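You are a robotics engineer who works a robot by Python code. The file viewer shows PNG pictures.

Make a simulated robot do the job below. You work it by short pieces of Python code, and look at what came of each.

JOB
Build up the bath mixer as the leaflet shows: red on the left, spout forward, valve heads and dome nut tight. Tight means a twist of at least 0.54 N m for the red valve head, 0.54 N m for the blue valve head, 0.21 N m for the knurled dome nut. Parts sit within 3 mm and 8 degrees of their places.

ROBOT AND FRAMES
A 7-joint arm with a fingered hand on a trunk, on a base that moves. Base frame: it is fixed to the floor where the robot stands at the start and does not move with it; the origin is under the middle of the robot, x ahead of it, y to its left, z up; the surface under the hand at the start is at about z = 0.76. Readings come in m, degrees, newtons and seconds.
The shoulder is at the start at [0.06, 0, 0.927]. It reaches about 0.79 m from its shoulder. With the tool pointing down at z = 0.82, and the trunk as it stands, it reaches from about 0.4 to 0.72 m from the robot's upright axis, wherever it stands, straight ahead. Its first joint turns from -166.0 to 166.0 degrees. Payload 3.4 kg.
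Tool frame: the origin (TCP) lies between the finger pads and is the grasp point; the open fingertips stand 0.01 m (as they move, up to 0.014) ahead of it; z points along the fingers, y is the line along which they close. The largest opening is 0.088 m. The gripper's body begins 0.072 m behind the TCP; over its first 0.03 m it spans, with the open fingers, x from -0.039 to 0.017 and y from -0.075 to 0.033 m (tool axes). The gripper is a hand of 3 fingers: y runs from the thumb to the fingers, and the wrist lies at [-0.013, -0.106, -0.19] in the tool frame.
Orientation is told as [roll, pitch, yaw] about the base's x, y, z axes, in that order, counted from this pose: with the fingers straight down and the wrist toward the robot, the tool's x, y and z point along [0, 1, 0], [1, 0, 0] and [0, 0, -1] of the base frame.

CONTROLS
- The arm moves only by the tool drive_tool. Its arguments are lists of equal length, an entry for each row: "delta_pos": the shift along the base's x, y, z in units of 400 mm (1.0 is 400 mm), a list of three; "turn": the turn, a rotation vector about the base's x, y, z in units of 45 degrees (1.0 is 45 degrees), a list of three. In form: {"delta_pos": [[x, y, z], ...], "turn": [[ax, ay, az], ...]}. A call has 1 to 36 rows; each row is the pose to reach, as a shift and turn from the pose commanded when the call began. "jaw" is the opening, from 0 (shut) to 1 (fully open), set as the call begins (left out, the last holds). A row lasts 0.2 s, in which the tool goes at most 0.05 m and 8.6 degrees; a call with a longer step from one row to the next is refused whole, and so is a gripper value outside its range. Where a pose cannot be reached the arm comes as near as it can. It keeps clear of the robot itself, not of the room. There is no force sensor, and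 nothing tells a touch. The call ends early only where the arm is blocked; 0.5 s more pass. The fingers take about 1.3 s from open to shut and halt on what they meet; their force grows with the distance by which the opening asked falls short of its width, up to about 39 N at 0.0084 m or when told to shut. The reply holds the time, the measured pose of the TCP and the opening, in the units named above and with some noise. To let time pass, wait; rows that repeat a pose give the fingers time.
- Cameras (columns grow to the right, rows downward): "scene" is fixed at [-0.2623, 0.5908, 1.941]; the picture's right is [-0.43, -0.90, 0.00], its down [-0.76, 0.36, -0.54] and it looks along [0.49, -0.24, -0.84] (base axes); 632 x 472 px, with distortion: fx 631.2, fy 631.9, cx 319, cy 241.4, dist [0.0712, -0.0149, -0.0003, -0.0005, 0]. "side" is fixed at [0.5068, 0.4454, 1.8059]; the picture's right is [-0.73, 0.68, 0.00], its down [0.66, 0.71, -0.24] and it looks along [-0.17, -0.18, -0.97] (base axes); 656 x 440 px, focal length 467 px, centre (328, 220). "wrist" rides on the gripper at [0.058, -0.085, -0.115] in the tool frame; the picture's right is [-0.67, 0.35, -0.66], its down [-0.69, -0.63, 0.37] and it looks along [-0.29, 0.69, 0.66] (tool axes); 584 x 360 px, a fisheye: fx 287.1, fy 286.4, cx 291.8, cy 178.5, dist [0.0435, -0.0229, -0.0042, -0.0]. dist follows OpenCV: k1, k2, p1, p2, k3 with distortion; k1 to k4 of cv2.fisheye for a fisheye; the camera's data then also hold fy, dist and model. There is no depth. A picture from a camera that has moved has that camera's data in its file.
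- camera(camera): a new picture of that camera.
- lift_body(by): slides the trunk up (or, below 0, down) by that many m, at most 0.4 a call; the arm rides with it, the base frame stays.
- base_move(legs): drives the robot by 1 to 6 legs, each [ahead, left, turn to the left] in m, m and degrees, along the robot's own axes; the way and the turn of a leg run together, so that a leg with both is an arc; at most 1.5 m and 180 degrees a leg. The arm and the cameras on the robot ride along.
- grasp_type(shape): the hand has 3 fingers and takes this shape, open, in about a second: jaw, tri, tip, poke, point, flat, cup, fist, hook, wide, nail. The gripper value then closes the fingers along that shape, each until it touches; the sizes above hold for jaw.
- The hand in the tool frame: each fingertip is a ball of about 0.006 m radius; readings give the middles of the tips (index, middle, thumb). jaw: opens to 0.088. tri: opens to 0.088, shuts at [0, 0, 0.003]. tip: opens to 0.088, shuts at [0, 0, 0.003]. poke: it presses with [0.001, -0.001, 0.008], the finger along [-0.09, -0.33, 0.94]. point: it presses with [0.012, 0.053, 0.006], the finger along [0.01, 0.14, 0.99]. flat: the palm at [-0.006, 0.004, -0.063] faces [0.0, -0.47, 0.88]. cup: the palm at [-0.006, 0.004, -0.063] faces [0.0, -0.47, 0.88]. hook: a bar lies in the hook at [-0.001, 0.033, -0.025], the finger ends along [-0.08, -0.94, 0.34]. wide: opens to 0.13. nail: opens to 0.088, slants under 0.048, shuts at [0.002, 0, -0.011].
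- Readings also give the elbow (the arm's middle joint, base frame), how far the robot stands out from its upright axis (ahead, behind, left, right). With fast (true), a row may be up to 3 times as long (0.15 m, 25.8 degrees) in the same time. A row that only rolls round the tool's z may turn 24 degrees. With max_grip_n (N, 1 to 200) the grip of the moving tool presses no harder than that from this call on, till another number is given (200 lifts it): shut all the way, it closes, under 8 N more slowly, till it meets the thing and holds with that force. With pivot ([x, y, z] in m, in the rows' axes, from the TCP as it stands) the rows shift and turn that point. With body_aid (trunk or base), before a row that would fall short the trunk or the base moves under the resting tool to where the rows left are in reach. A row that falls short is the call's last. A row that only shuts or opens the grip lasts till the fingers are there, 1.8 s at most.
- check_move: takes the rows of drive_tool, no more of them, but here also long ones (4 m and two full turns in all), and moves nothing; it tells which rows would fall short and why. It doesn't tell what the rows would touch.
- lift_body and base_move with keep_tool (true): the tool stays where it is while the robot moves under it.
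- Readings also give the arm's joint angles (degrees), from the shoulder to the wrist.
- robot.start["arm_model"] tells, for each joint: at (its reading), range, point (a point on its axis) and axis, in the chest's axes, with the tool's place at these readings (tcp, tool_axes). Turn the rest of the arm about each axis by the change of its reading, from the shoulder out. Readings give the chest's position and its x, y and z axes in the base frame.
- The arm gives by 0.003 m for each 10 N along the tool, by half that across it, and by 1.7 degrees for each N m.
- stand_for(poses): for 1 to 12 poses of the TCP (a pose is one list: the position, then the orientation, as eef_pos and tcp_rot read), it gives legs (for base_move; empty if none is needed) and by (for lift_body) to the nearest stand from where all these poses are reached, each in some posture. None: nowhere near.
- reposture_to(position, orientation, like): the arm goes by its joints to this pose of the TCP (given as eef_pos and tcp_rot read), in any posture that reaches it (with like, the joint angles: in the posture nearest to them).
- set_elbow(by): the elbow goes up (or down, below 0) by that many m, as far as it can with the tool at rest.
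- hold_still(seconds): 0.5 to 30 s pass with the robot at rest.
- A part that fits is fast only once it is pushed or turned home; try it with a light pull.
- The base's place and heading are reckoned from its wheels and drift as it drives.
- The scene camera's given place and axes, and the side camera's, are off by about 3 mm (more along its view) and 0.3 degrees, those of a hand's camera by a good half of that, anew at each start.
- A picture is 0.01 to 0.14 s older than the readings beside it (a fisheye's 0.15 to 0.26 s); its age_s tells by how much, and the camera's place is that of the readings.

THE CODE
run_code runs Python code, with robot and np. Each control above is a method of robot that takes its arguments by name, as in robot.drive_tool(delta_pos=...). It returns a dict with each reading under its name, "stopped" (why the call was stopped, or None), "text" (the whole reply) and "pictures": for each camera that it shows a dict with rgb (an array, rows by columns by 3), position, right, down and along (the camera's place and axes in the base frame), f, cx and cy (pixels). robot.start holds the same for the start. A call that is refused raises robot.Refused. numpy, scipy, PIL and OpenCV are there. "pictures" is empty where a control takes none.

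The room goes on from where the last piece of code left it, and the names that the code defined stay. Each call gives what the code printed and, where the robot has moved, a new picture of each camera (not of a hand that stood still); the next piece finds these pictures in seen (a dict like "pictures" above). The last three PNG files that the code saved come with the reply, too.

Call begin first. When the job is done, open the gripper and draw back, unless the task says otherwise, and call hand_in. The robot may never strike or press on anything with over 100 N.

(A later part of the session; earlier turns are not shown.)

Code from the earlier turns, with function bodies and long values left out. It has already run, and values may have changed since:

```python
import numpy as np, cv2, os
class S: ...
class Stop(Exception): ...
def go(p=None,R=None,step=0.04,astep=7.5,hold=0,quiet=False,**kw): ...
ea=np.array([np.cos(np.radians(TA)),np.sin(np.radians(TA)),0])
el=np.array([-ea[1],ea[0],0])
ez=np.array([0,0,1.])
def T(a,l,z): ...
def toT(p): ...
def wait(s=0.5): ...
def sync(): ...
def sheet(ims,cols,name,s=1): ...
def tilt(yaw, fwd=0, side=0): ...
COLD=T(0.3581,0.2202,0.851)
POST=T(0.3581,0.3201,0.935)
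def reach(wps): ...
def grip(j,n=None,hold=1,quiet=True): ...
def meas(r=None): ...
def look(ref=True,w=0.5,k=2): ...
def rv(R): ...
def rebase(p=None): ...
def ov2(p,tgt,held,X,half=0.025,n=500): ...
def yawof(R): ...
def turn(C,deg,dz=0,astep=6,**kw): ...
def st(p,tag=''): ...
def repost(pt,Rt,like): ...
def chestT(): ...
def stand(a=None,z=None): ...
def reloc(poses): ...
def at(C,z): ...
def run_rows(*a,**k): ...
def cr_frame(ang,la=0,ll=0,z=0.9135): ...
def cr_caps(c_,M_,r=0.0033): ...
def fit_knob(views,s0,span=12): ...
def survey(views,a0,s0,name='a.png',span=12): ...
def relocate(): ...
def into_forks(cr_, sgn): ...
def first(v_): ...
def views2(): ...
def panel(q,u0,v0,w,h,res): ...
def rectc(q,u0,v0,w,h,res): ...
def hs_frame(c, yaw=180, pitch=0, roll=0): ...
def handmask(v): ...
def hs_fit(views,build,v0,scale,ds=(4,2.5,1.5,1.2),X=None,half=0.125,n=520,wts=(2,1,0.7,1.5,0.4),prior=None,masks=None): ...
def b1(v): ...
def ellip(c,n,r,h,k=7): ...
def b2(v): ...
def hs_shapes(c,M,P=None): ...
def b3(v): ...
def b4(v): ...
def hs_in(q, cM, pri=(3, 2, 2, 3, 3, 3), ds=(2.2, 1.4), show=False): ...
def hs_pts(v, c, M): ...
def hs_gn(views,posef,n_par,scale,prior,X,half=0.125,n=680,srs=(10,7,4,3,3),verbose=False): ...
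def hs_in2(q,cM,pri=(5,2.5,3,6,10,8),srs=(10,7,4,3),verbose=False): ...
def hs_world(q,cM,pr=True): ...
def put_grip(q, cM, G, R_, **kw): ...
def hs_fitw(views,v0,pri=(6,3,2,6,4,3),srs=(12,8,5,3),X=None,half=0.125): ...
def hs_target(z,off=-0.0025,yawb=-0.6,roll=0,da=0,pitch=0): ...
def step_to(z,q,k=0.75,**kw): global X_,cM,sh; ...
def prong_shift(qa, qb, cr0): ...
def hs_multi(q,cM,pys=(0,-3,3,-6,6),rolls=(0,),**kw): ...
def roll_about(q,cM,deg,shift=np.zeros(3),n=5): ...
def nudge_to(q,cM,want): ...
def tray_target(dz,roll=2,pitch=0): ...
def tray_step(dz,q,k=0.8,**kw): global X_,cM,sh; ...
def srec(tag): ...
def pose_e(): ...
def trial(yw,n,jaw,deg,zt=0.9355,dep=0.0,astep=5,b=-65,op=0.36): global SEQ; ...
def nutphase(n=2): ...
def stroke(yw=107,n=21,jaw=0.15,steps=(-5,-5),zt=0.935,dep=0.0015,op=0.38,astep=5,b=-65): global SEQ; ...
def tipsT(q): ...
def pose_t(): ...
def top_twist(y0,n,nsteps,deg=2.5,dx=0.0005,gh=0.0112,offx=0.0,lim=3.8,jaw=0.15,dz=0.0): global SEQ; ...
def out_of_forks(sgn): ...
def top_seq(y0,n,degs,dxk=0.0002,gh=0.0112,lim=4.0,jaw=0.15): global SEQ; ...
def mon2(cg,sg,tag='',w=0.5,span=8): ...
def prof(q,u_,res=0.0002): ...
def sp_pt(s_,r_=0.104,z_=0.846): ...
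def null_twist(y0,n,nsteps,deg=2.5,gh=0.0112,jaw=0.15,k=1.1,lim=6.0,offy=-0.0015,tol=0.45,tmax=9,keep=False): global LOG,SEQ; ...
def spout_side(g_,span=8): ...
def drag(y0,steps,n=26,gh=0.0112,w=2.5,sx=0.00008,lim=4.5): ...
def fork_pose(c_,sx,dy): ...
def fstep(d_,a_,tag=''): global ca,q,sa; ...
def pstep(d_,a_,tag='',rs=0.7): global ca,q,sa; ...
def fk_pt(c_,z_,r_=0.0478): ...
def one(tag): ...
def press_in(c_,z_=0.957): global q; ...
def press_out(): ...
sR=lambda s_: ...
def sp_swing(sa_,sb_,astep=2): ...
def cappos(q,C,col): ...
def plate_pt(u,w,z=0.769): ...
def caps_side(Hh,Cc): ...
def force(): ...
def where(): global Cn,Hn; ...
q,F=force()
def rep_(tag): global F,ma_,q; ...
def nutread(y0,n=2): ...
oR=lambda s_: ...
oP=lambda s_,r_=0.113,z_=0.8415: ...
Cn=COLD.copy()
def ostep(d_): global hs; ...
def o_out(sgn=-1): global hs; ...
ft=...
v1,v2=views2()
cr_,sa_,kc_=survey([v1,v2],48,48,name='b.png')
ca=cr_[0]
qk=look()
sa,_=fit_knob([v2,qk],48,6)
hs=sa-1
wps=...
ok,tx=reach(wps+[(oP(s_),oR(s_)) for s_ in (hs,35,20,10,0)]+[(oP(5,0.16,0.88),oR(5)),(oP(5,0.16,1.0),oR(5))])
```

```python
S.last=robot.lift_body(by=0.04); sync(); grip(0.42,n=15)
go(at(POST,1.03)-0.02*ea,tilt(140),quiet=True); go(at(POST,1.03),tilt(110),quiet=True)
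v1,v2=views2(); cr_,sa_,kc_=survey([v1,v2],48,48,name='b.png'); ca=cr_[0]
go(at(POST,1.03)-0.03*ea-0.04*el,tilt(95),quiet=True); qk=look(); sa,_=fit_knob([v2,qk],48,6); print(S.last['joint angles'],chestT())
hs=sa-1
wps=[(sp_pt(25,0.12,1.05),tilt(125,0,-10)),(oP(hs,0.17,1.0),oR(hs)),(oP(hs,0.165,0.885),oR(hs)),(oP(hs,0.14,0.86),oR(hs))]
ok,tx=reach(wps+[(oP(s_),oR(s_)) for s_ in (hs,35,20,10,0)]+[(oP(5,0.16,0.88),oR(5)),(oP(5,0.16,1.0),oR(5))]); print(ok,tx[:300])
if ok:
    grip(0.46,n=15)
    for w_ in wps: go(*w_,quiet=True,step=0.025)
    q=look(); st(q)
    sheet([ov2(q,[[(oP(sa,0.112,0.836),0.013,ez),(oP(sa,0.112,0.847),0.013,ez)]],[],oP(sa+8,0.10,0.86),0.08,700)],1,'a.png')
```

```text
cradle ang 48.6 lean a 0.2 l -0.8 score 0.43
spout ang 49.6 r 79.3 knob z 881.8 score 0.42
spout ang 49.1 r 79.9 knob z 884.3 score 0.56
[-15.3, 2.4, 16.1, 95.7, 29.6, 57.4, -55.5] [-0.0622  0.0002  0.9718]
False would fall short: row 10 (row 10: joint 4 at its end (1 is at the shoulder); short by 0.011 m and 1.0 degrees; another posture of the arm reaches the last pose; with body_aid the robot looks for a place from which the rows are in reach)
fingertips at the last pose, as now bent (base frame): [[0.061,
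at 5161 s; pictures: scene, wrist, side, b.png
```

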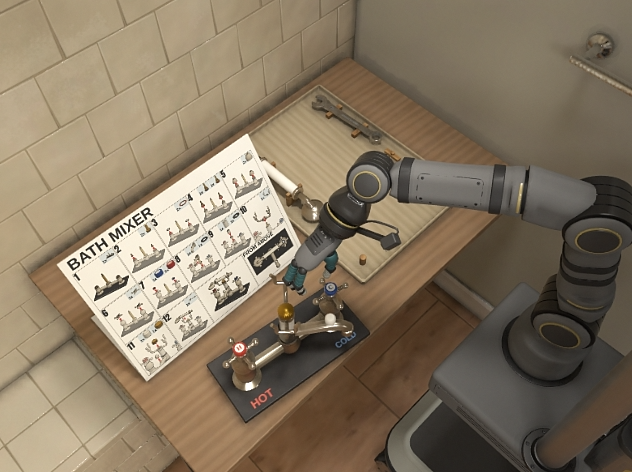

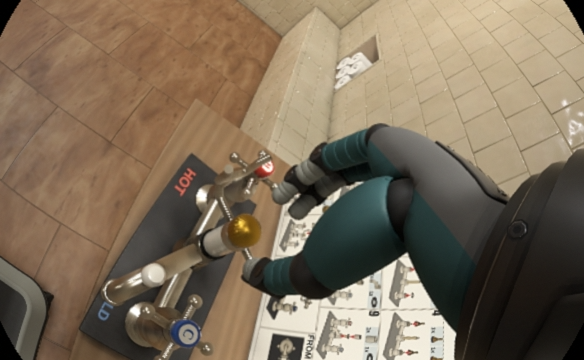

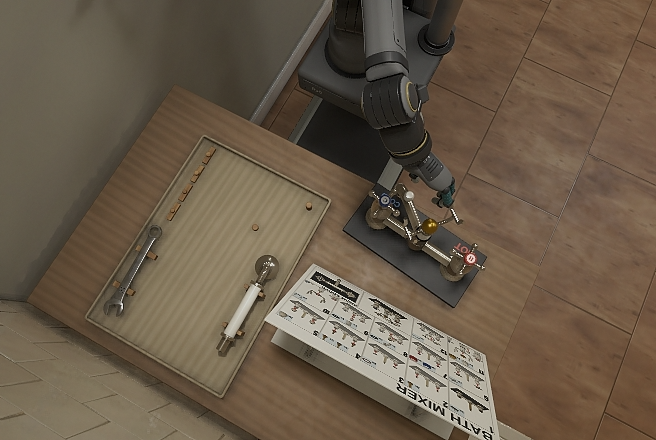

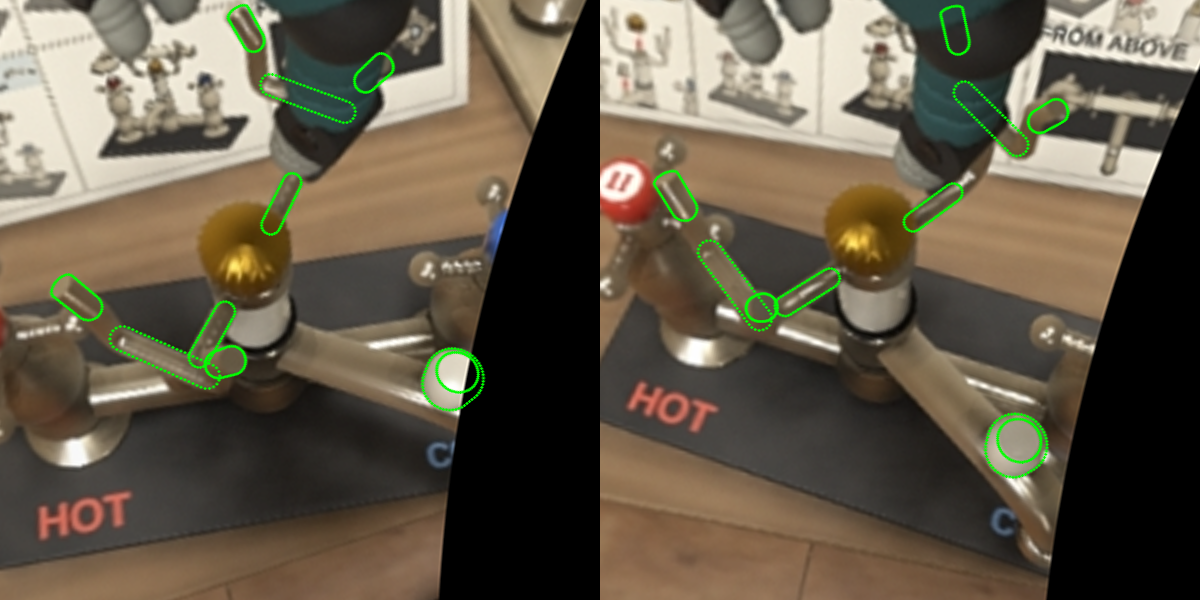

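```python
def o_exit(s_): return [(oP(s_,0.128,0.853),oR(s_)),(oP(s_,0.132,0.89),tilt(108.7+s_,0,-30)),(oP(s_,0.13,0.95),tilt(108.7+s_,0,-20)),(oP(s_,0.12,1.04),tilt(108.7+s_,0,-5))]
ok,tx=reach(wps+[(oP(s_),oR(s_)) for s_ in (hs,35,20,10,4)]+o_exit(7.5)); print(ok,tx[:300])
if ok:
    grip(0.46,n=15)
    for w_ in wps: go(*w_,quiet=True,step=0.025)
    q=look(); st(q); print(S.last['joint angles'])
    sheet([ov2(q,[[(oP(sa,0.112,0.836),0.013,ez),(oP(sa,0.112,0.847),0.013,ez)]],[],oP(sa+8,0.10,0.86),0.08,700)],1,'a.png')
```

```text
True every row is in reach
fingertips at the last pose, as now bent (base frame): [[0.096, 0.393, 1.038], [0.108, 0.4, 1.039], [0.124, 0.352, 1.039]]
 yaw 156.8 e [-2.14 -2.97  2.39] rot [ 0.15 -0.21 -0.35] bottom z 854.2 open 0.0398 lm 9
[-111.4, -21.4, -91.6, 138.5, 49.2, 41.2, -172.6]
at 5169 s; pictures: scene, wrist, side, a.png
```

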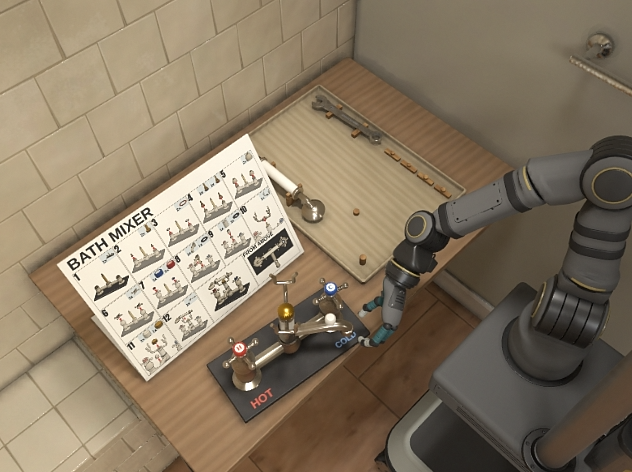

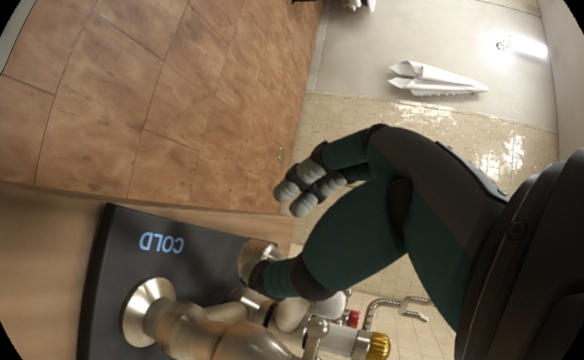

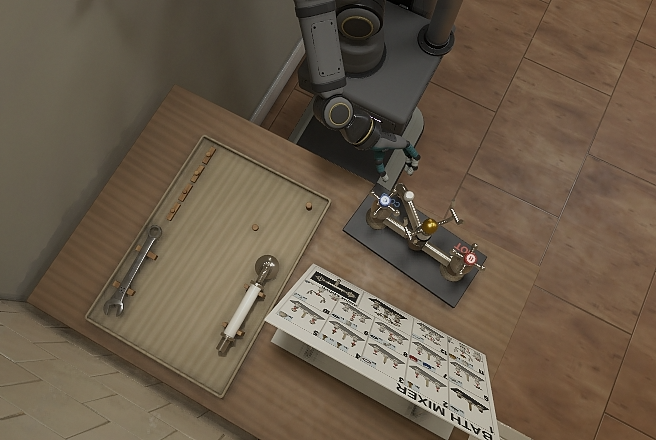

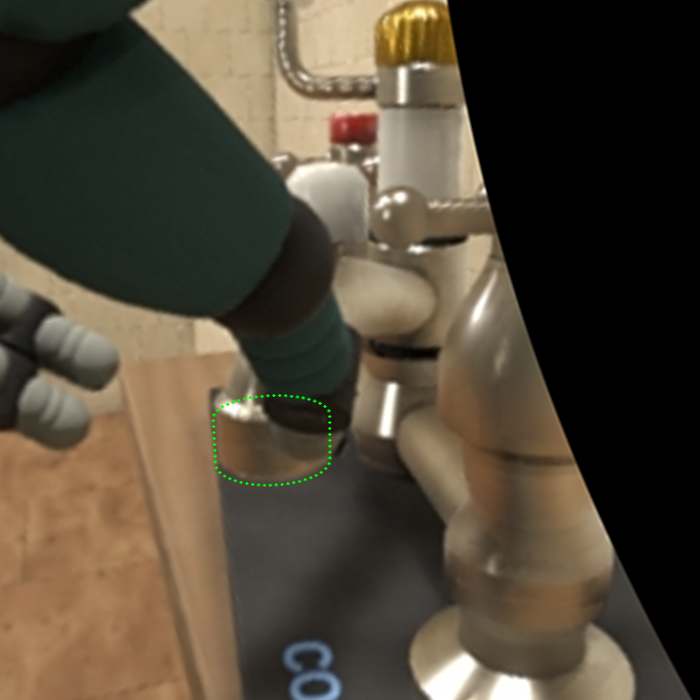

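```python
go(oP(hs,0.127,0.850),oR(hs),quiet=True,step=0.008); go(oP(hs,0.114,0.8405),oR(hs),quiet=True,step=0.006)
Fb=np.mean([force()[1] for _ in range(2)],0); print('bias',Fb.round(0),S.last['fingertips'])
good=True
for d_ in (-6,-6,-8,-8,-8,-8):
    if not ostep(d_): print('halt'); good=False; break
print(S.last['joint angles'])
if good:
    ostep(3.5)
    ok,tx=reach(o_exit(hs)); print(ok,tx[:200])
    if ok:
        for w_ in o_exit(hs): go(*w_,quiet=True,step=0.02)
        grip(0.42,n=15)
print(S.last['joint angles'])
```

```text
bias [ 1. -2. -5.] [[0.0066, 0.0266, 0.0032], [-0.0071, 0.0263, 0.0029], [0.0003, -0.026, 0.0035]]
hand 42.1 F [-4. 15.  6.] MA -7.5 cold [0.3347 0.2321] hot [0.3611 0.4335] [[7, 27, 3], [-7, 26, 3], [0, -28, 3]] 
hand 36.1 F [-7. 27.  6.] MA -7.7 cold [0.3343 0.2347] hot [0.3614 0.4341] [[7, 27, 3], [-7, 26, 3], [0, -27, 2]] 
halt
[-122.6, -40.0, -91.6, 141.6, 32.2, 11.7, -149.8]
[-122.6, -40.0, -91.6, 141.6, 32.2, 11.7, -149.8]
at 5176 s; pictures: scene, wrist, side
```

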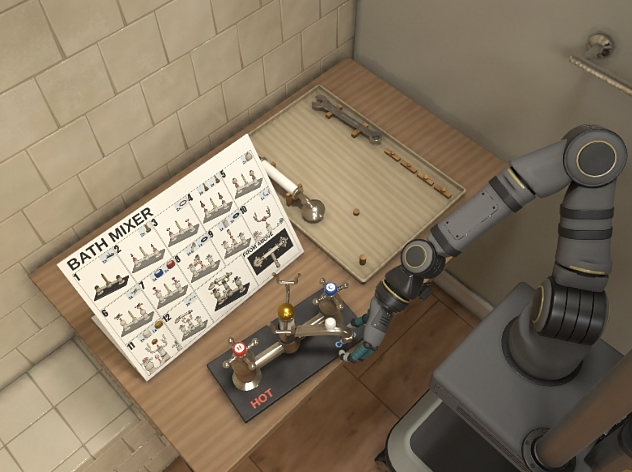

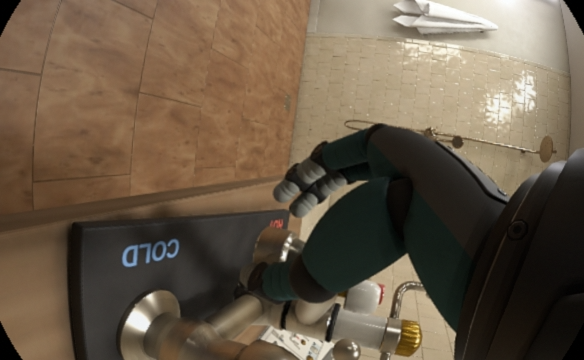

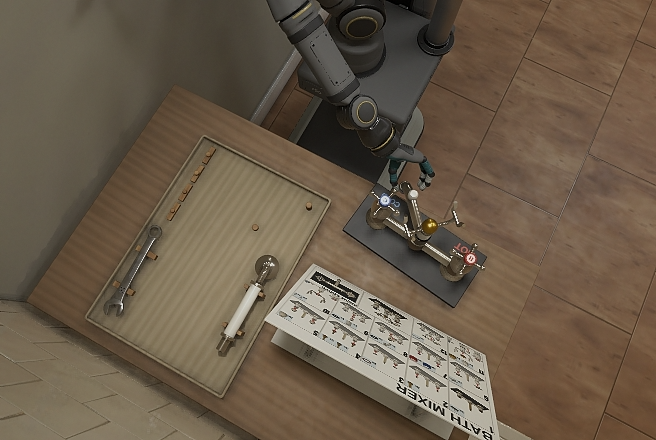

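```python
qa=look(); Fa=np.mean([force()[1] for _ in range(2)],0)
grip(0.56,hold=2); qb=look(); Fc=np.mean([force()[1] for _ in range(2)],0)
print((Fa-Fb).round(0),(Fc-Fb).round(0),'spring-back mm',(S.R.T@(qa['tool'][0]-qb['tool'][0])*1000).round(1),qa['nlm'],qb['nlm'],S.last['fingertips'])
sheet([ov2(qb,[[(oP(hs+4,0.112,0.836),0.013,ez),(oP(hs+4,0.112,0.847),0.013,ez)]],[],oP(hs+8,0.10,0.86),0.08,700)],1,'a.png')
```

```text
[ 1. 22.  8.] [13.  7.  8.] spring-back mm [-0.5 -2.8  0.4] 11 11 [[0.0076, 0.0307, 0.0029], [-0.0075, 0.0304, 0.0036], [0.0002, -0.031, 0.0016]]
at 5180 s; pictures: scene, wrist, side, a.png
```

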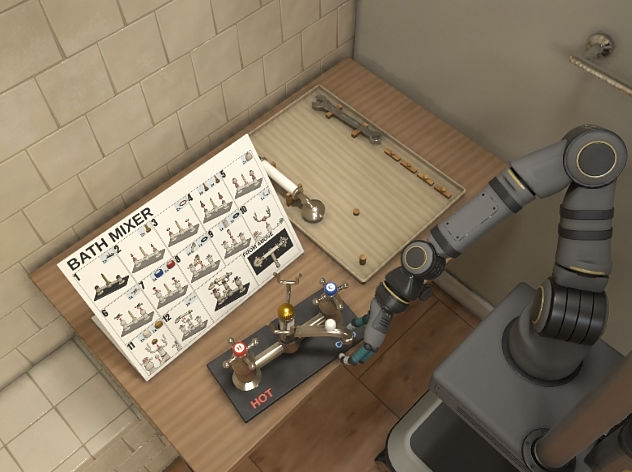

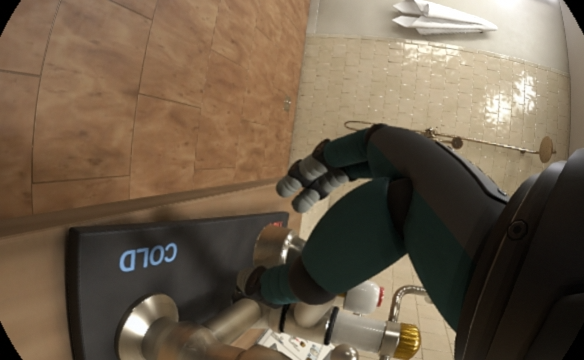

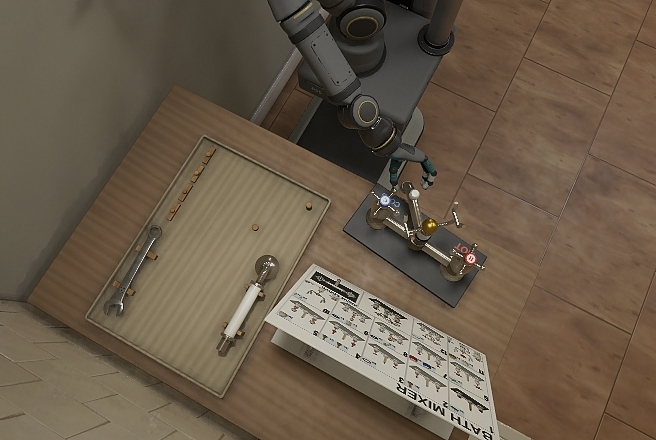

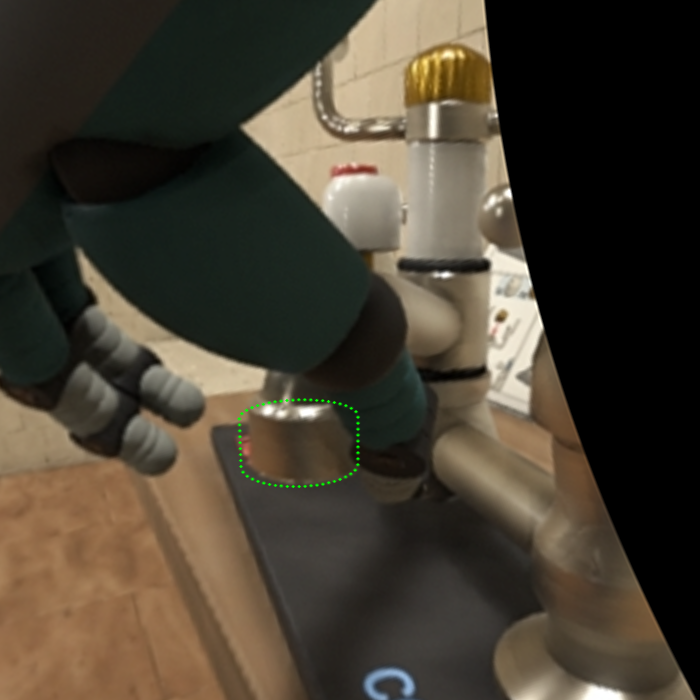

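```python
def ostep(d_,lim=35):
    global hs
    n_=int(np.ceil(abs(d_)/1.0)); run_rows([(oP(s_),oR(s_)) for s_ in np.linspace(hs,hs+d_,n_+1)[1:]],True); hs+=d_
    rep_('hand %.1f'%hs)
    return not (S.last['stopped'] or np.linalg.norm(F)>lim or np.linalg.norm((Cn-COLD)[:2])>0.0035)
Fb=Fc.copy(); good=True
for d_ in (-4,-4,-4,-4,-4,-4,-4,-4):
    if not ostep(d_): print('halt'); good=False; break
print(S.last['joint angles'])
```

```text
hand 32.1 F [-17.   6. -10.] MA -7.7 cold [0.3336 0.2347] hot [0.3605 0.4334] [[8, 31, 3], [-8, 30, 4], [0, -33, 2]] 
hand 28.1 F [-9. 12. -5.] MA -7.5 cold [0.3345 0.2342] hot [0.3604 0.4322] [[8, 31, 3], [-8, 30, 4], [0, -31, 3]] 
hand 24.1 F [-8. 10. -8.] MA -7.5 cold [0.3345 0.2343] hot [0.3605 0.4329] [[8, 31, 3], [-8, 30, 4], [0, -31, 2]] 
hand 20.1 F [-8.  8. -8.] MA -7.7 cold [0.3345 0.234 ] hot [0.3613 0.433 ] [[8, 31, 3], [-8, 30, 4], [1, -31, 3]] 
hand 16.1 F [-3. -5. -9.] MA -7.6 cold [0.3345 0.234 ] hot [0.3612 0.4341] [[8, 31, 3], [-8, 30, 4], [1, -31, 1]] 
hand 12.1 F [ 2.  2. -1.] MA -7.4 cold [0.3345 0.2343] hot [0.3605 0.4335] [[8, 31, 3], [-8, 30, 4], [0, -32, 3]] 
hand 8.1 F [-3.  2. -5.] MA -7.6 cold [0.3345 0.2342] hot [0.3611 0.4337] [[8, 31, 3], [-8, 30, 4], [0, -31, 3]] 
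hand 4.1 F [-4.  3. -2.] MA -7.6 cold [0.3346 0.2342] hot [0.3612 0.4339] [[8, 31, 3], [-8, 30, 4], [1, -31, 2]] 
[-152.1, -38.7, -89.6, 143.6, 51.0, -38.0, -127.1]
at 5195 s; pictures: scene, wrist, side
```

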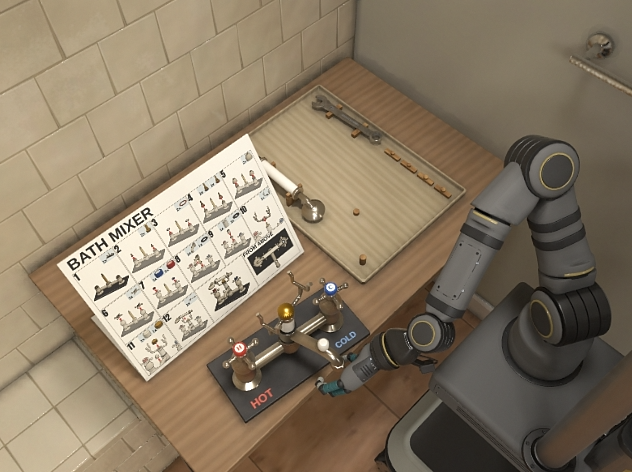

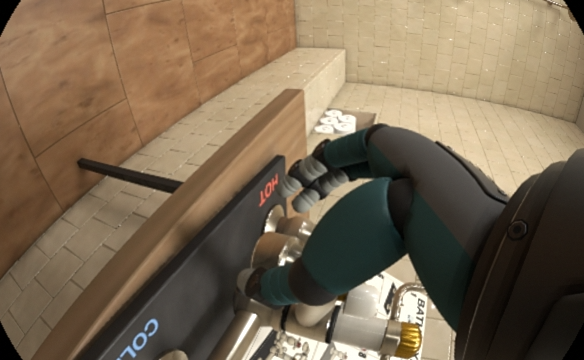

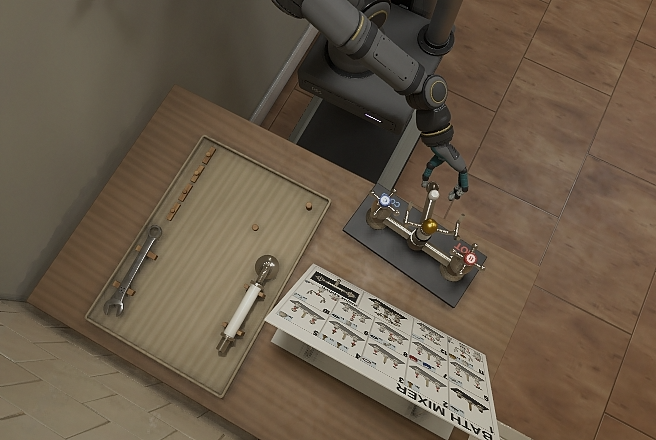

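```python
import inspect
print(ostep(5))
print(reach(o_exit(hs)))
```

```text
hand 9.1 F [-5.  5. -8.] MA -7.6 cold [0.3346 0.2341] hot [0.3611 0.4332] [[8, 31, 3], [-8, 30, 4], [0, -31, 3]] 
True
(False, 'would fall short: row 1 (row 1: joint 4 at its end (1 is at the shoulder); short by 0.004 m and 0.0 degrees; another posture of the arm reaches the last pose; with body_aid the robot looks for a place from which the rows are in reach)\nfingertips at the last pose, as now bent (base frame): [[0.094, 0.394, 1.038], [0.106, 0.401, 1.039], [0.129, 0.344, 1.04]]')
at 5197 s; pictures: scene, wrist, side
```

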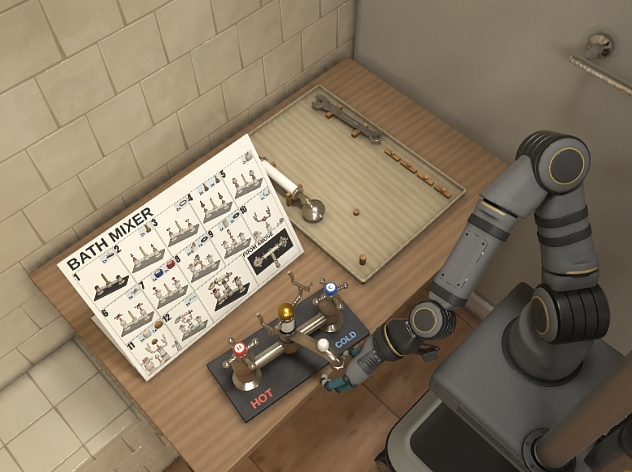

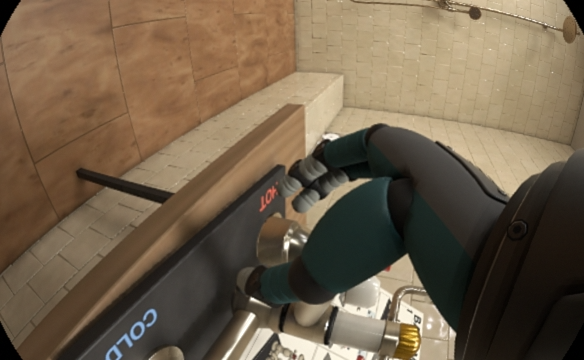

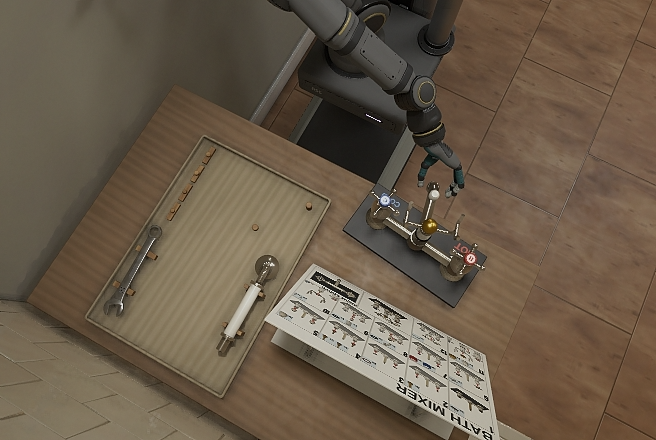

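```python
ex=[(oP(hs,0.119,0.855),oR(hs)),(oP(hs,0.123,0.89),tilt(108.7+hs,0,-30)),(oP(hs,0.122,0.95),tilt(108.7+hs,0,-20)),(oP(hs,0.115,1.04),tilt(108.7+hs,0,-5))]
print(reach(ex))
ex2=[(oP(hs,0.116,0.855),oR(hs)),(oP(hs,0.118,0.89),tilt(108.7+hs,0,-30)),(oP(hs,0.118,0.95),tilt(108.7+hs,0,-15)),(oP(hs,0.11,1.04),tilt(108.7+hs,0,0))]
print(reach(ex2))
print(S.last['joints'] if 'joints' in S.last else [k for k in S.last])
```

```text
(True, 'every row is in reach\nfingertips at the last pose, as now bent (base frame): [[0.098, 0.397, 1.038], [0.111, 0.403, 1.039], [0.133, 0.346, 1.04]]')
(True, 'every row is in reach\nfingertips at the last pose, as now bent (base frame): [[0.102, 0.399, 1.039], [0.115, 0.406, 1.039], [0.137, 0.348, 1.04]]')
['stopped', 'text', 'time_s', 'eef_pos', 'tcp_rot', 'opening', 'shape', 'fingertips', 'joint angles', 'elbow', 'trunk travel left (down, up)', 'robot x, y, heading', 'stands out', 'chest position', 'chest axes', 'pictures']
at 5197 s; pictures: scene, wrist, side
```

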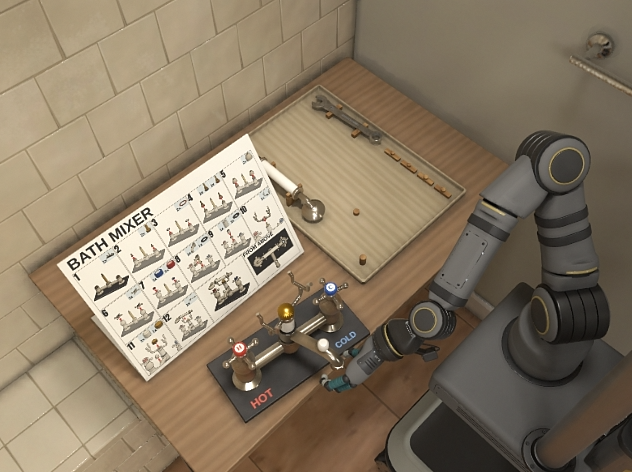

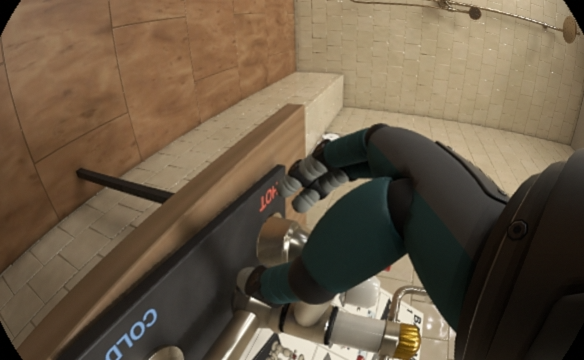

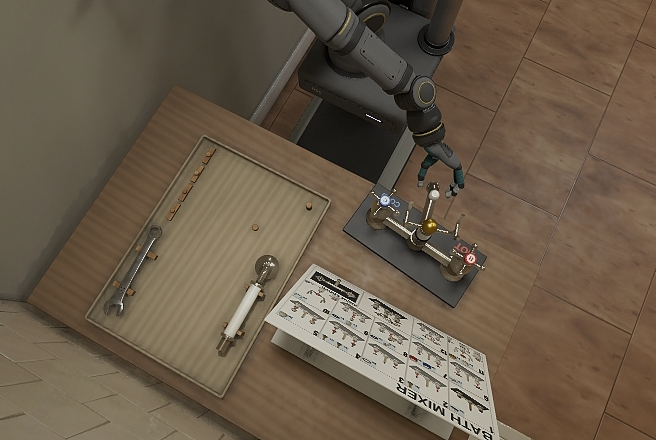

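```python
for w_ in ex:
    r=go(*w_,step=0.015,quiet=True)
    if S.last['stopped']: print('stopped',S.last['stopped']); break
print(toT(S.p),S.last['joint angles'])
print(reach([(T(0.28,0.33,1.08),tilt(90))]))
```

```text
t 5199.4 pos [0.1097, 0.371, 0.9042] rot [-27.9, 0.0, 117.6] open 0.0485 err mm [ -3.4  -0.8 -46.1] deg [ 3.7 -7.  -0.6] q [-140.3, -58.4, -71.0, 136.7, 91.8, -43.5, -172.2] 
time_s: 5199.4
eef_pos: [0.1097, 0.371, 0.9042]
tcp_rot: [-27.9, 0.0, 117.6]
opening: 0.0485
shape: tri
fingertips: [[0.0076, 0.0307, 0.0029], [-0.0075, 0.0304, 0.0036], [0.0001, -0.0306, 0.0028]]
joint angles: [-140.3, -58.4, -71.0, 136.7, 91.8, -43.5, -172.2]
elbow: [0.2115, -0.0452, 1.1182]
out of reach, approached as far as the arm can: row 2 (row 2: joint 7 at its end (1 is at the shoulder); short by 0.011 m and 2.0 degrees)
joints allow a turn about the tool's z of: [80.0, 0.0]
trunk travel left (down, up): [-0.445, 0.145]
robot x, y, heading: [-0.0602, -0.0205, 18.8]
stands out: [0.318, 0.269, 0.371, 0.281]
chest position: [-0.0594, -0.0183, 0.9733]
chest axes: [[0.9459, 0.3245, 0.0004], [-0.3245, 0.9459, -0.0007], [-0.0006, 0.0005, 1.0]]
Traceback (most recent call last):
  File "code566", line 2, in <module>
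    r=go(*w_,step=0.015,quiet=True)
  File "code4", line 41, in go
    return run_rows(rows,quiet,**kw)
  File "code243", line 9, in run_rows
    guard(); return _rr(*a,**k)
                    ~~~^^^^^^^^
  File "code8", line 8, in run_rows
    rep(r); print(r['text']); S.p,S.R=meas(r); raise Stop(str(r['stopped']))
                                               ^^^^^^^^^^^^^^^^^^^^^^^^^^^^^
Stop: None
at 5199 s; pictures: scene, wrist, side
```

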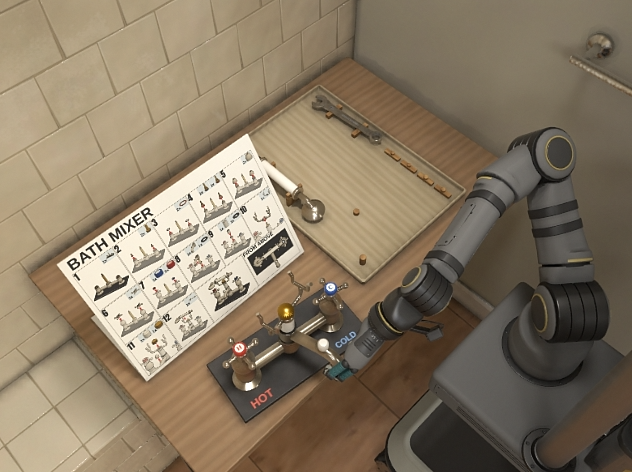

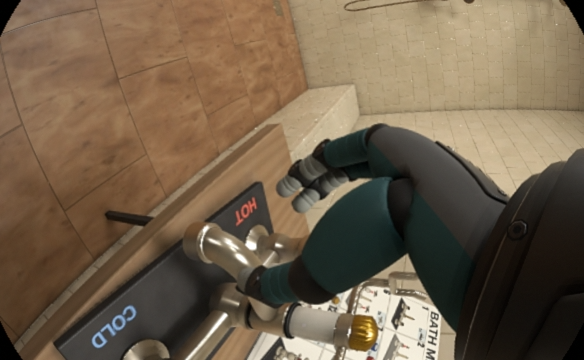

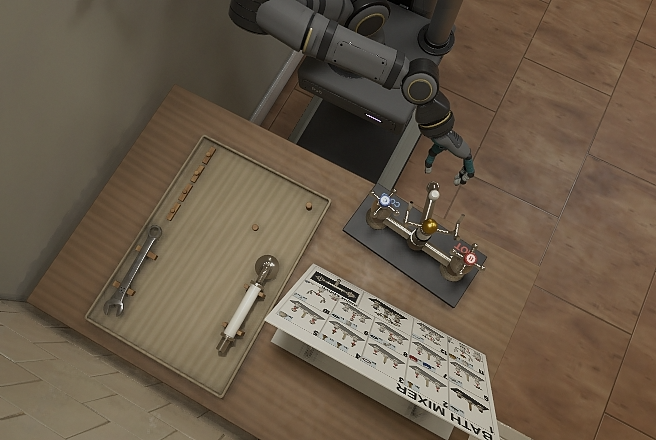

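```python
S.last=robot.lift_body(by=0.14); sync(); print(toT(S.p),chestT(),S.last['joint angles'])
for w_ in [[(T(0.25,0.33,1.20),tilt(90))],[(S.p+0.1*ez,tilt(95,0,-25))],[(S.p+0.12*ez,tilt(100,0,-28))]]:
    print(reach(w_))
```

```text
[0.2233 0.3142 1.0444] [-0.0636  0.0014  1.1113] [-140.2, -58.2, -70.8, 136.7, 92.2, -43.5, -172.4]
(True, 'every row is in reach\nfingertips at the last pose, as now bent (base frame): [[0.123, 0.424, 1.197], [0.137, 0.424, 1.197], [0.131, 0.363, 1.198]]')
(True, 'every row is in reach\nfingertips at the last pose, as now bent (base frame): [[0.103, 0.4, 1.139], [0.115, 0.401, 1.145], [0.114, 0.34, 1.142]]')
(True, 'every row is in reach\nfingertips at the last pose, as now bent (base frame): [[0.1, 0.399, 1.158], [0.113, 0.401, 1.165], [0.117, 0.34, 1.162]]')
at 5202 s; pictures: scene, wrist, side
```

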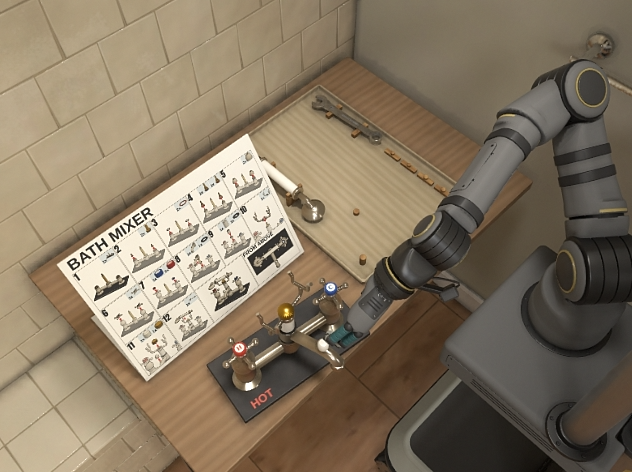

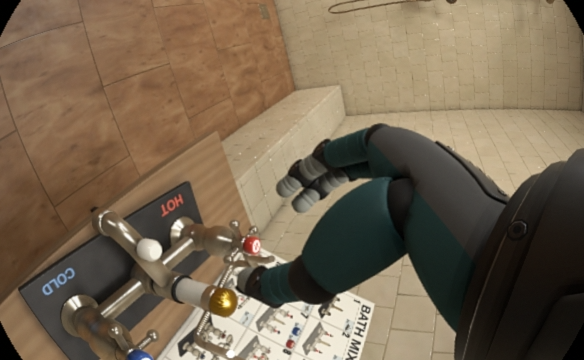

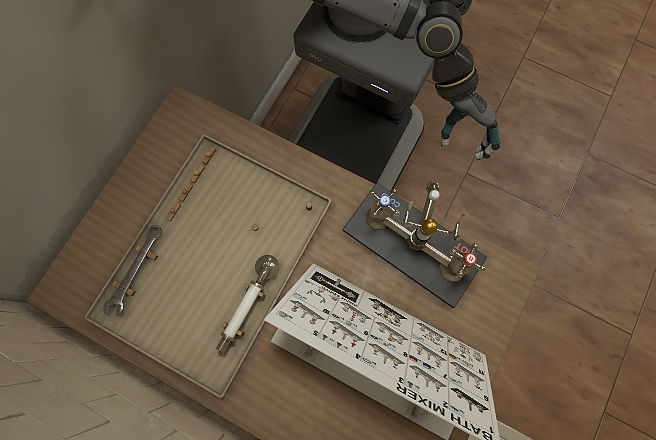

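```python
try:
    go(S.p+0.12*ez,tilt(100,0,-28),quiet=True)
    go(T(0.26,0.33,1.22),tilt(90,0,-10),quiet=True)
except Stop as e: print('stop',e)
print(toT(S.p),S.last['joint angles'])
if toT(S.p)[2]>1.15:
    repost(T(0.28,0.33,1.23),tilt(75),[-42.3,-3.1,12.7,95.8,1.7,50.3,-1.6])
```

```text
[0.26 0.33 1.22] [-152.2, -46.3, -61.8, 96.1, 120.8, -71.4, -167.5]
 t 5207.5 pos [0.159, 0.4041, 1.2291] rot [-0.1, 0.1, 75.2] open 0.0486 err mm [ 0.9 -0.3 -1.2] deg [-0.1 -0.1 -0.1] q [-53.9, -2.5, -8.6, 90.0, 7.6, 56.3, -13.3] 
[0.008, 0.0207, 1.3749]
at 5208 s; pictures: scene, wrist, side
```

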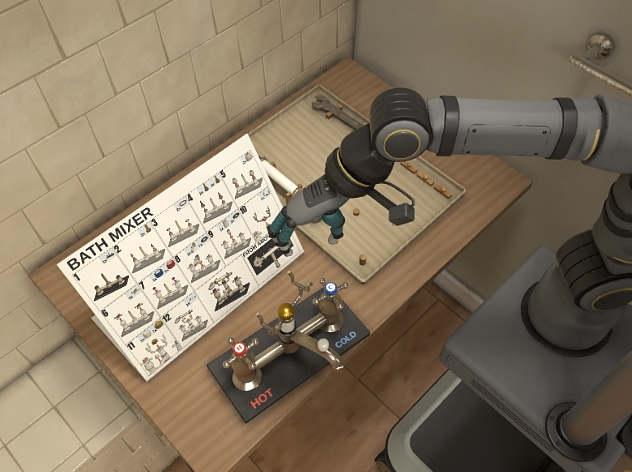

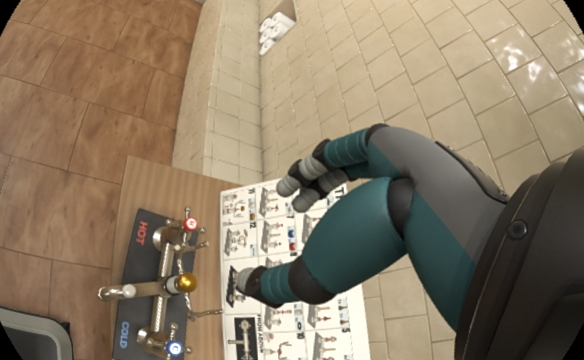

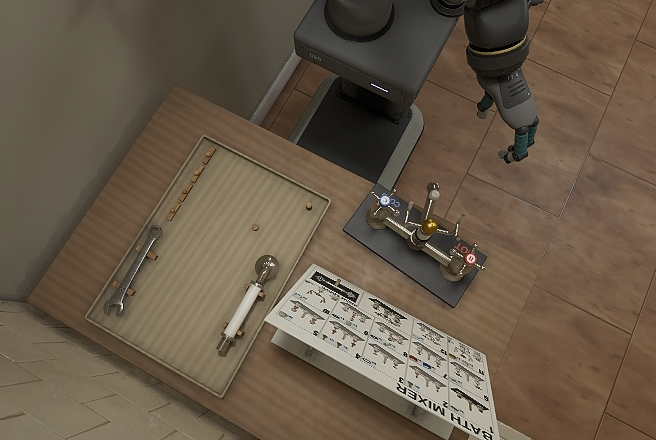

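```python
stand(a=-0.03)
S.last=robot.lift_body(by=float(0.94-chestT()[2])); sync(); print(toT(S.p),chestT())
go(at(POST,1.06),tilt(45),quiet=True)
reloc([(at(POST,1.04),tilt(45)),(at(POST,1.04),tilt(20)),(at(POST,1.04)+0.03*ea-0.05*el,tilt(30))])
qs=relocate(); print(toT(POST),S.MA)
V=views2(); print(survey(V,10,10))
```

```text
base None
chest [-0.0307  0.0004  1.112 ]
[0.3138 0.3308 1.0593] [-0.0297  0.0006  0.9413]
95 0.037 [ 0.8  0.1 -0.3] [ 0.11 -0.11 -0.02]
136 0.039 [ 0.9 -0.5 -0.6] [-0.1  -0.28  0.08]
145 0.034 [-0.2  0.3  1.3] [-0.05 -0.08  0.04]
G [ 0.      0.     -0.3088] g [-0.0003 -0.0013 -0.0002] chest T [-0.0291  0.0011  0.9422]
view 88 plate marks 16
view 38 plate marks 17
view 122 plate marks 18
shift a,l mm [-0.09  0.03] rot -0.03 med res 0.22
post [0.3472 0.3333 0.935 ] from start [-10.9  13.2  -0. ] MA -7.83
[0.3472 0.3333 0.935 ] -7.8338509249118005
cradle ang 13.2 lean a 0.1 l -0.1 score 0.52
spout ang 11.4 r 79.4 knob z 882.5 score 0.79
(array([13.2133,  0.1292, -0.0556]), np.float64(11.448066563341966), array([0.1534, 0.3871, 0.8825]))
at 5227 s; pictures: scene, wrist, side, a.png
```

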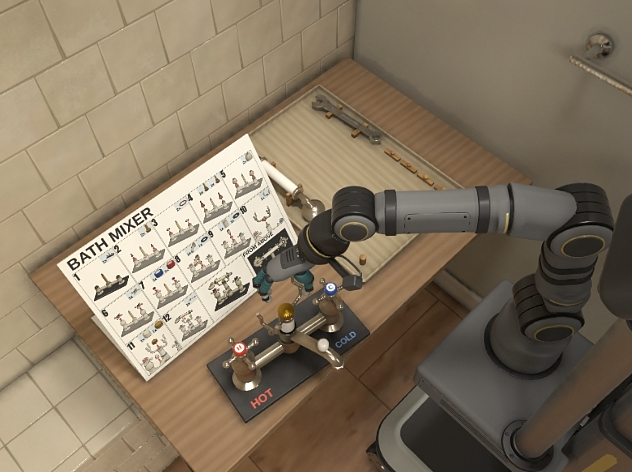

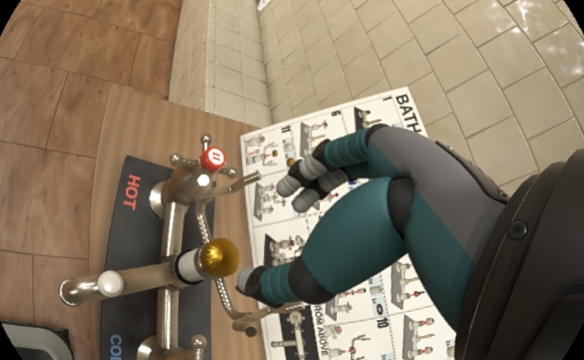

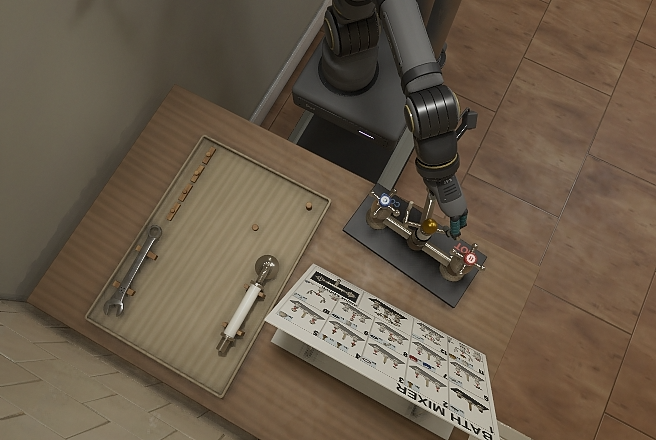

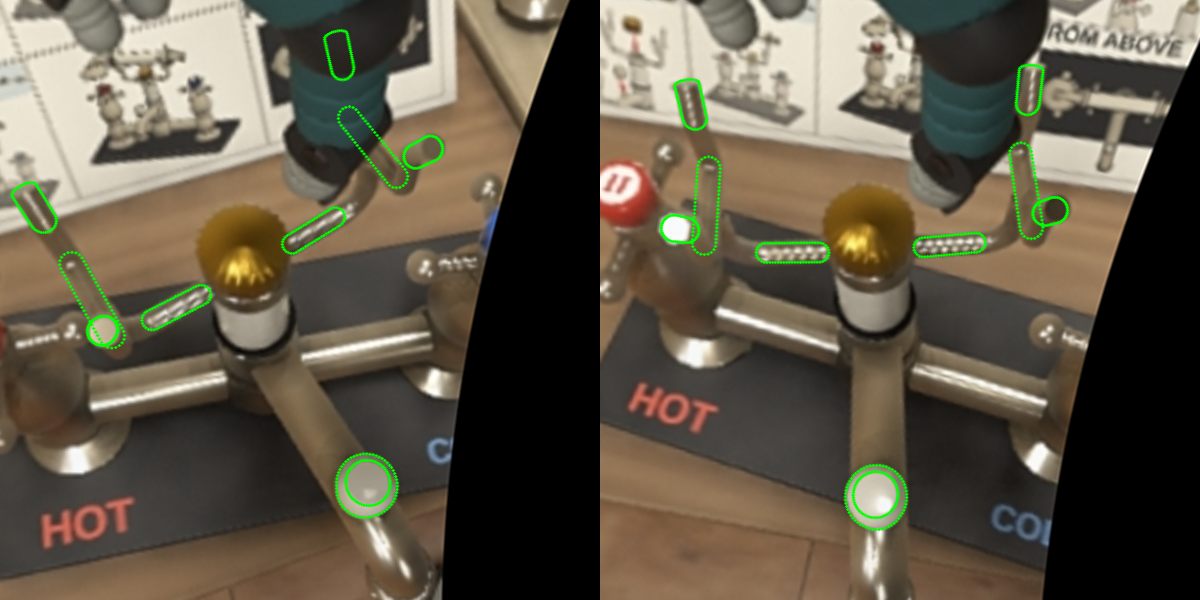

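```python
def pm(n=4):
    E=[];Rr=[]
    for _ in range(n):
        wait(0.5); p_,R_=meas(); E.append(S.R.T@(p_-S.p)*1000); Rr.append(S.R.T@rv(R_@S.R.T))
    return np.r_[np.mean(E,0),np.mean(Rr,0)]
print(S.last['shape'])
c0=13.2; y0=108.7+c0
print(reach([(at(POST,1.005),tilt(y0)),(at(POST,0.95),tilt(y0,1.2)),(at(POST,0.95),tilt(y0+25,1.2)),(at(POST,0.95),tilt(y0+50,1.2))]))
go(at(S.p,max(S.p[2],1.012)),S.R,step=0.02,quiet=True); grip(0.96,n=200)
go(at(POST,1.005),tilt(60),quiet=True); q=look(); rebase(q)
go(at(POST,1.005),tilt(y0,1.2),quiet=True)
go(at(POST,0.970),tilt(y0,1.2),step=0.01,quiet=True)
sa=11.4; ca=c0
pstep(0,1,'in'); m0=pm(); print(m0.round(2))
```

```text
tri
(True, 'every row is in reach\nfingertips at the last pose, as now bent (base frame): [[0.189, 0.426, 0.947], [0.191, 0.44, 0.947], [0.25, 0.424, 0.947]]')
in yaw 121.9 rot [-0.2  -0.06  0.03] e [0.1 0.1 0.6] z 969.4 | cradle 13.2 (0.47) spout 11.7 phase -6.2 (0.010) | tips x [ 7.9 -7.4 -0.1] y [ 43.7  48.3 -49.2] 
[ 1.4   0.39  0.3  -0.3  -0.1   0.01]
at 5236 s; pictures: scene, wrist, side
```

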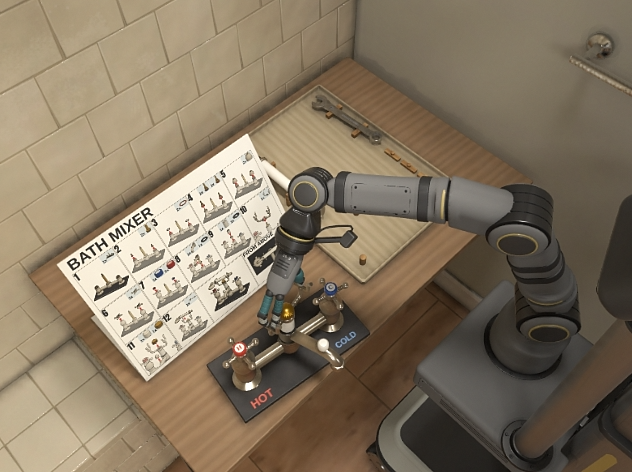

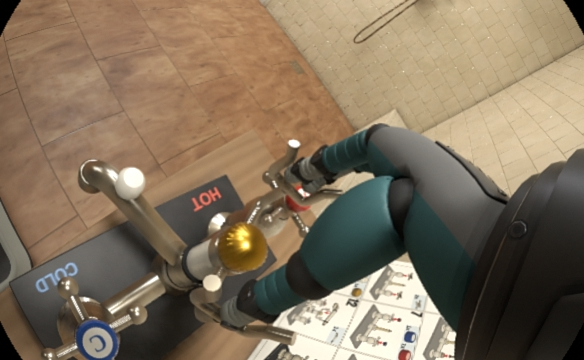

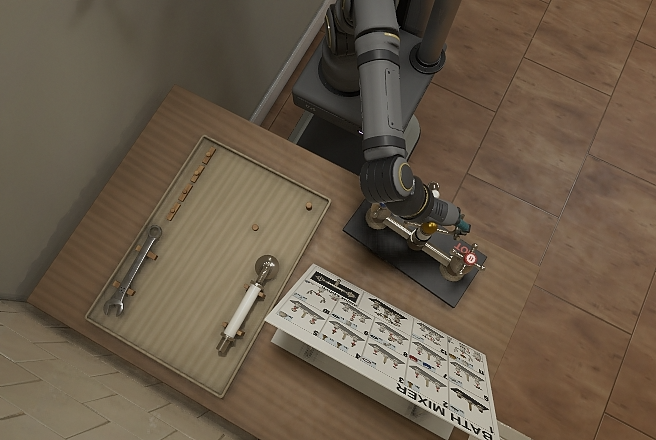

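```python
for z_ in [0.965,0.962,0.959,0.956]:
    go(at(POST,z_),S.R,step=0.003,quiet=True); m=pm(3); ft=np.array(S.last['fingertips'])*1000
    print(z_,(m-m0).round(2),'F≈%.0f'%(-(m-m0)[2]/0.3),ft.round(1).tolist())
pstep(0,1,'press')
```

```text
0.965 [-0.55 -0.3  -0.31  0.1   0.   -0.  ] F≈1 [[7.9, 43.7, 3.5], [-7.4, 48.3, 3.8], [-0.1, -49.2, 1.6]]
0.962 [ 0.32 -0.4  -1.38  0.2   0.   -0.  ] F≈5 [[7.9, 43.7, 3.5], [-7.4, 48.3, 3.8], [0.0, -49.9, 1.5]]
0.959 [ 0.79 -0.83 -4.35  0.2  -0.03 -0.  ] F≈15 [[7.9, 43.7, 3.5], [-7.4, 48.3, 3.8], [0.0, -49.9, 1.5]]
0.956 [ 0.3  -1.9  -5.87  0.1  -0.1   0.  ] F≈20 [[7.9, 43.7, 3.5], [-7.8, 48.8, 3.1], [0.0, -49.9, 1.5]]
press yaw 121.9 rot [-0.21 -0.28 -0.04] e [ 1.4 -0.5 -6.4] z 962.4 | cradle 16.4 (0.50) spout 16.9 phase -6.7 (0.017) | tips x [ 7.9 -7.8  0. ] y [ 43.7  48.8 -49.9]
at 5248 s; pictures: scene, wrist, side
```

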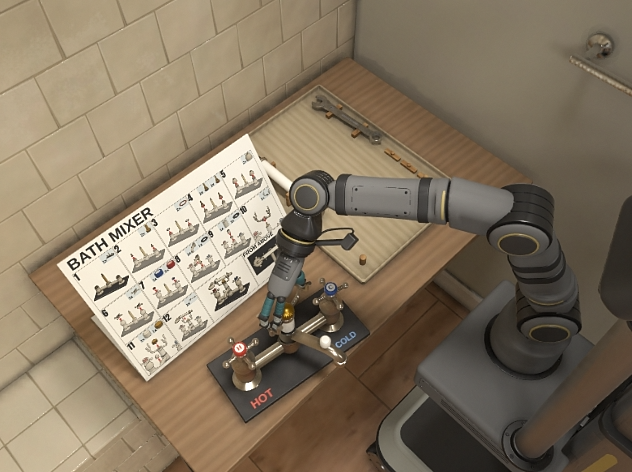

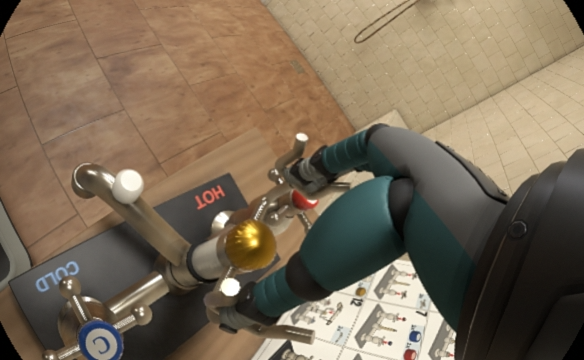

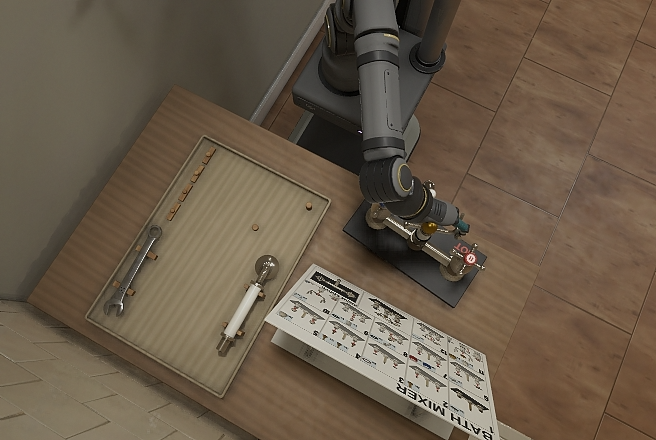

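```python
go(at(POST,0.954),S.R,step=0.003,quiet=True); m=pm(2); print((m-m0).round(2),'F≈%.0f'%(-(m-m0)[2]/0.3))
pstep(0,1,'press')
for i in range(3):
    pstep(4,2,'turn')
q=S.pic
sheet([ov2(q,cr_caps(*cr_frame(ca,-0.1,0.9)),[],at(POST,0.95),0.075,600)],1,'a.png')
```

```text
[ 2.31 -2.06 -7.39 -0.   -0.05 -0.1 ] F≈25
press yaw 121.9 rot [-0.23 -0.22 -0.05] e [ 1.5 -0.3 -8. ] z 962.0 | cradle 16.2 (0.50) spout 15.4 phase -5.7 (0.015) | tips x [ 7.9 -7.3  0. ] y [ 43.7  50.2 -50.6] 
turn yaw 125.9 rot [-1.07 -0.17 -0.11] e [ 1.   0.4 -6.1] z 960.1 | cradle 18.7 (0.46) spout 19.3 phase -4.6 (0.013) | tips x [ 6.7 -6.5 -0.2] y [ 47.7  42.1 -38.3] 
turn yaw 129.9 rot [-1.03 -0.24  0.05] e [ 0.9  1.  -6.3] z 960.4 | cradle 24.9 (0.45) spout 22.5 phase -4.0 (0.017) | tips x [ 7.  -6.5  0. ] y [ 48.   42.1 -38.7] 
turn yaw 133.9 rot [-0.98 -0.1   0.  ] e [ 1.2  0.8 -5.8] z 959.8 | cradle 28.7 (0.46) spout 26.1 phase -1.9 (0.013) | tips x [ 6.9 -6.5  0. ] y [ 46.9  42.1 -38.7]
at 5261 s; pictures: scene, wrist, side, a.png
```

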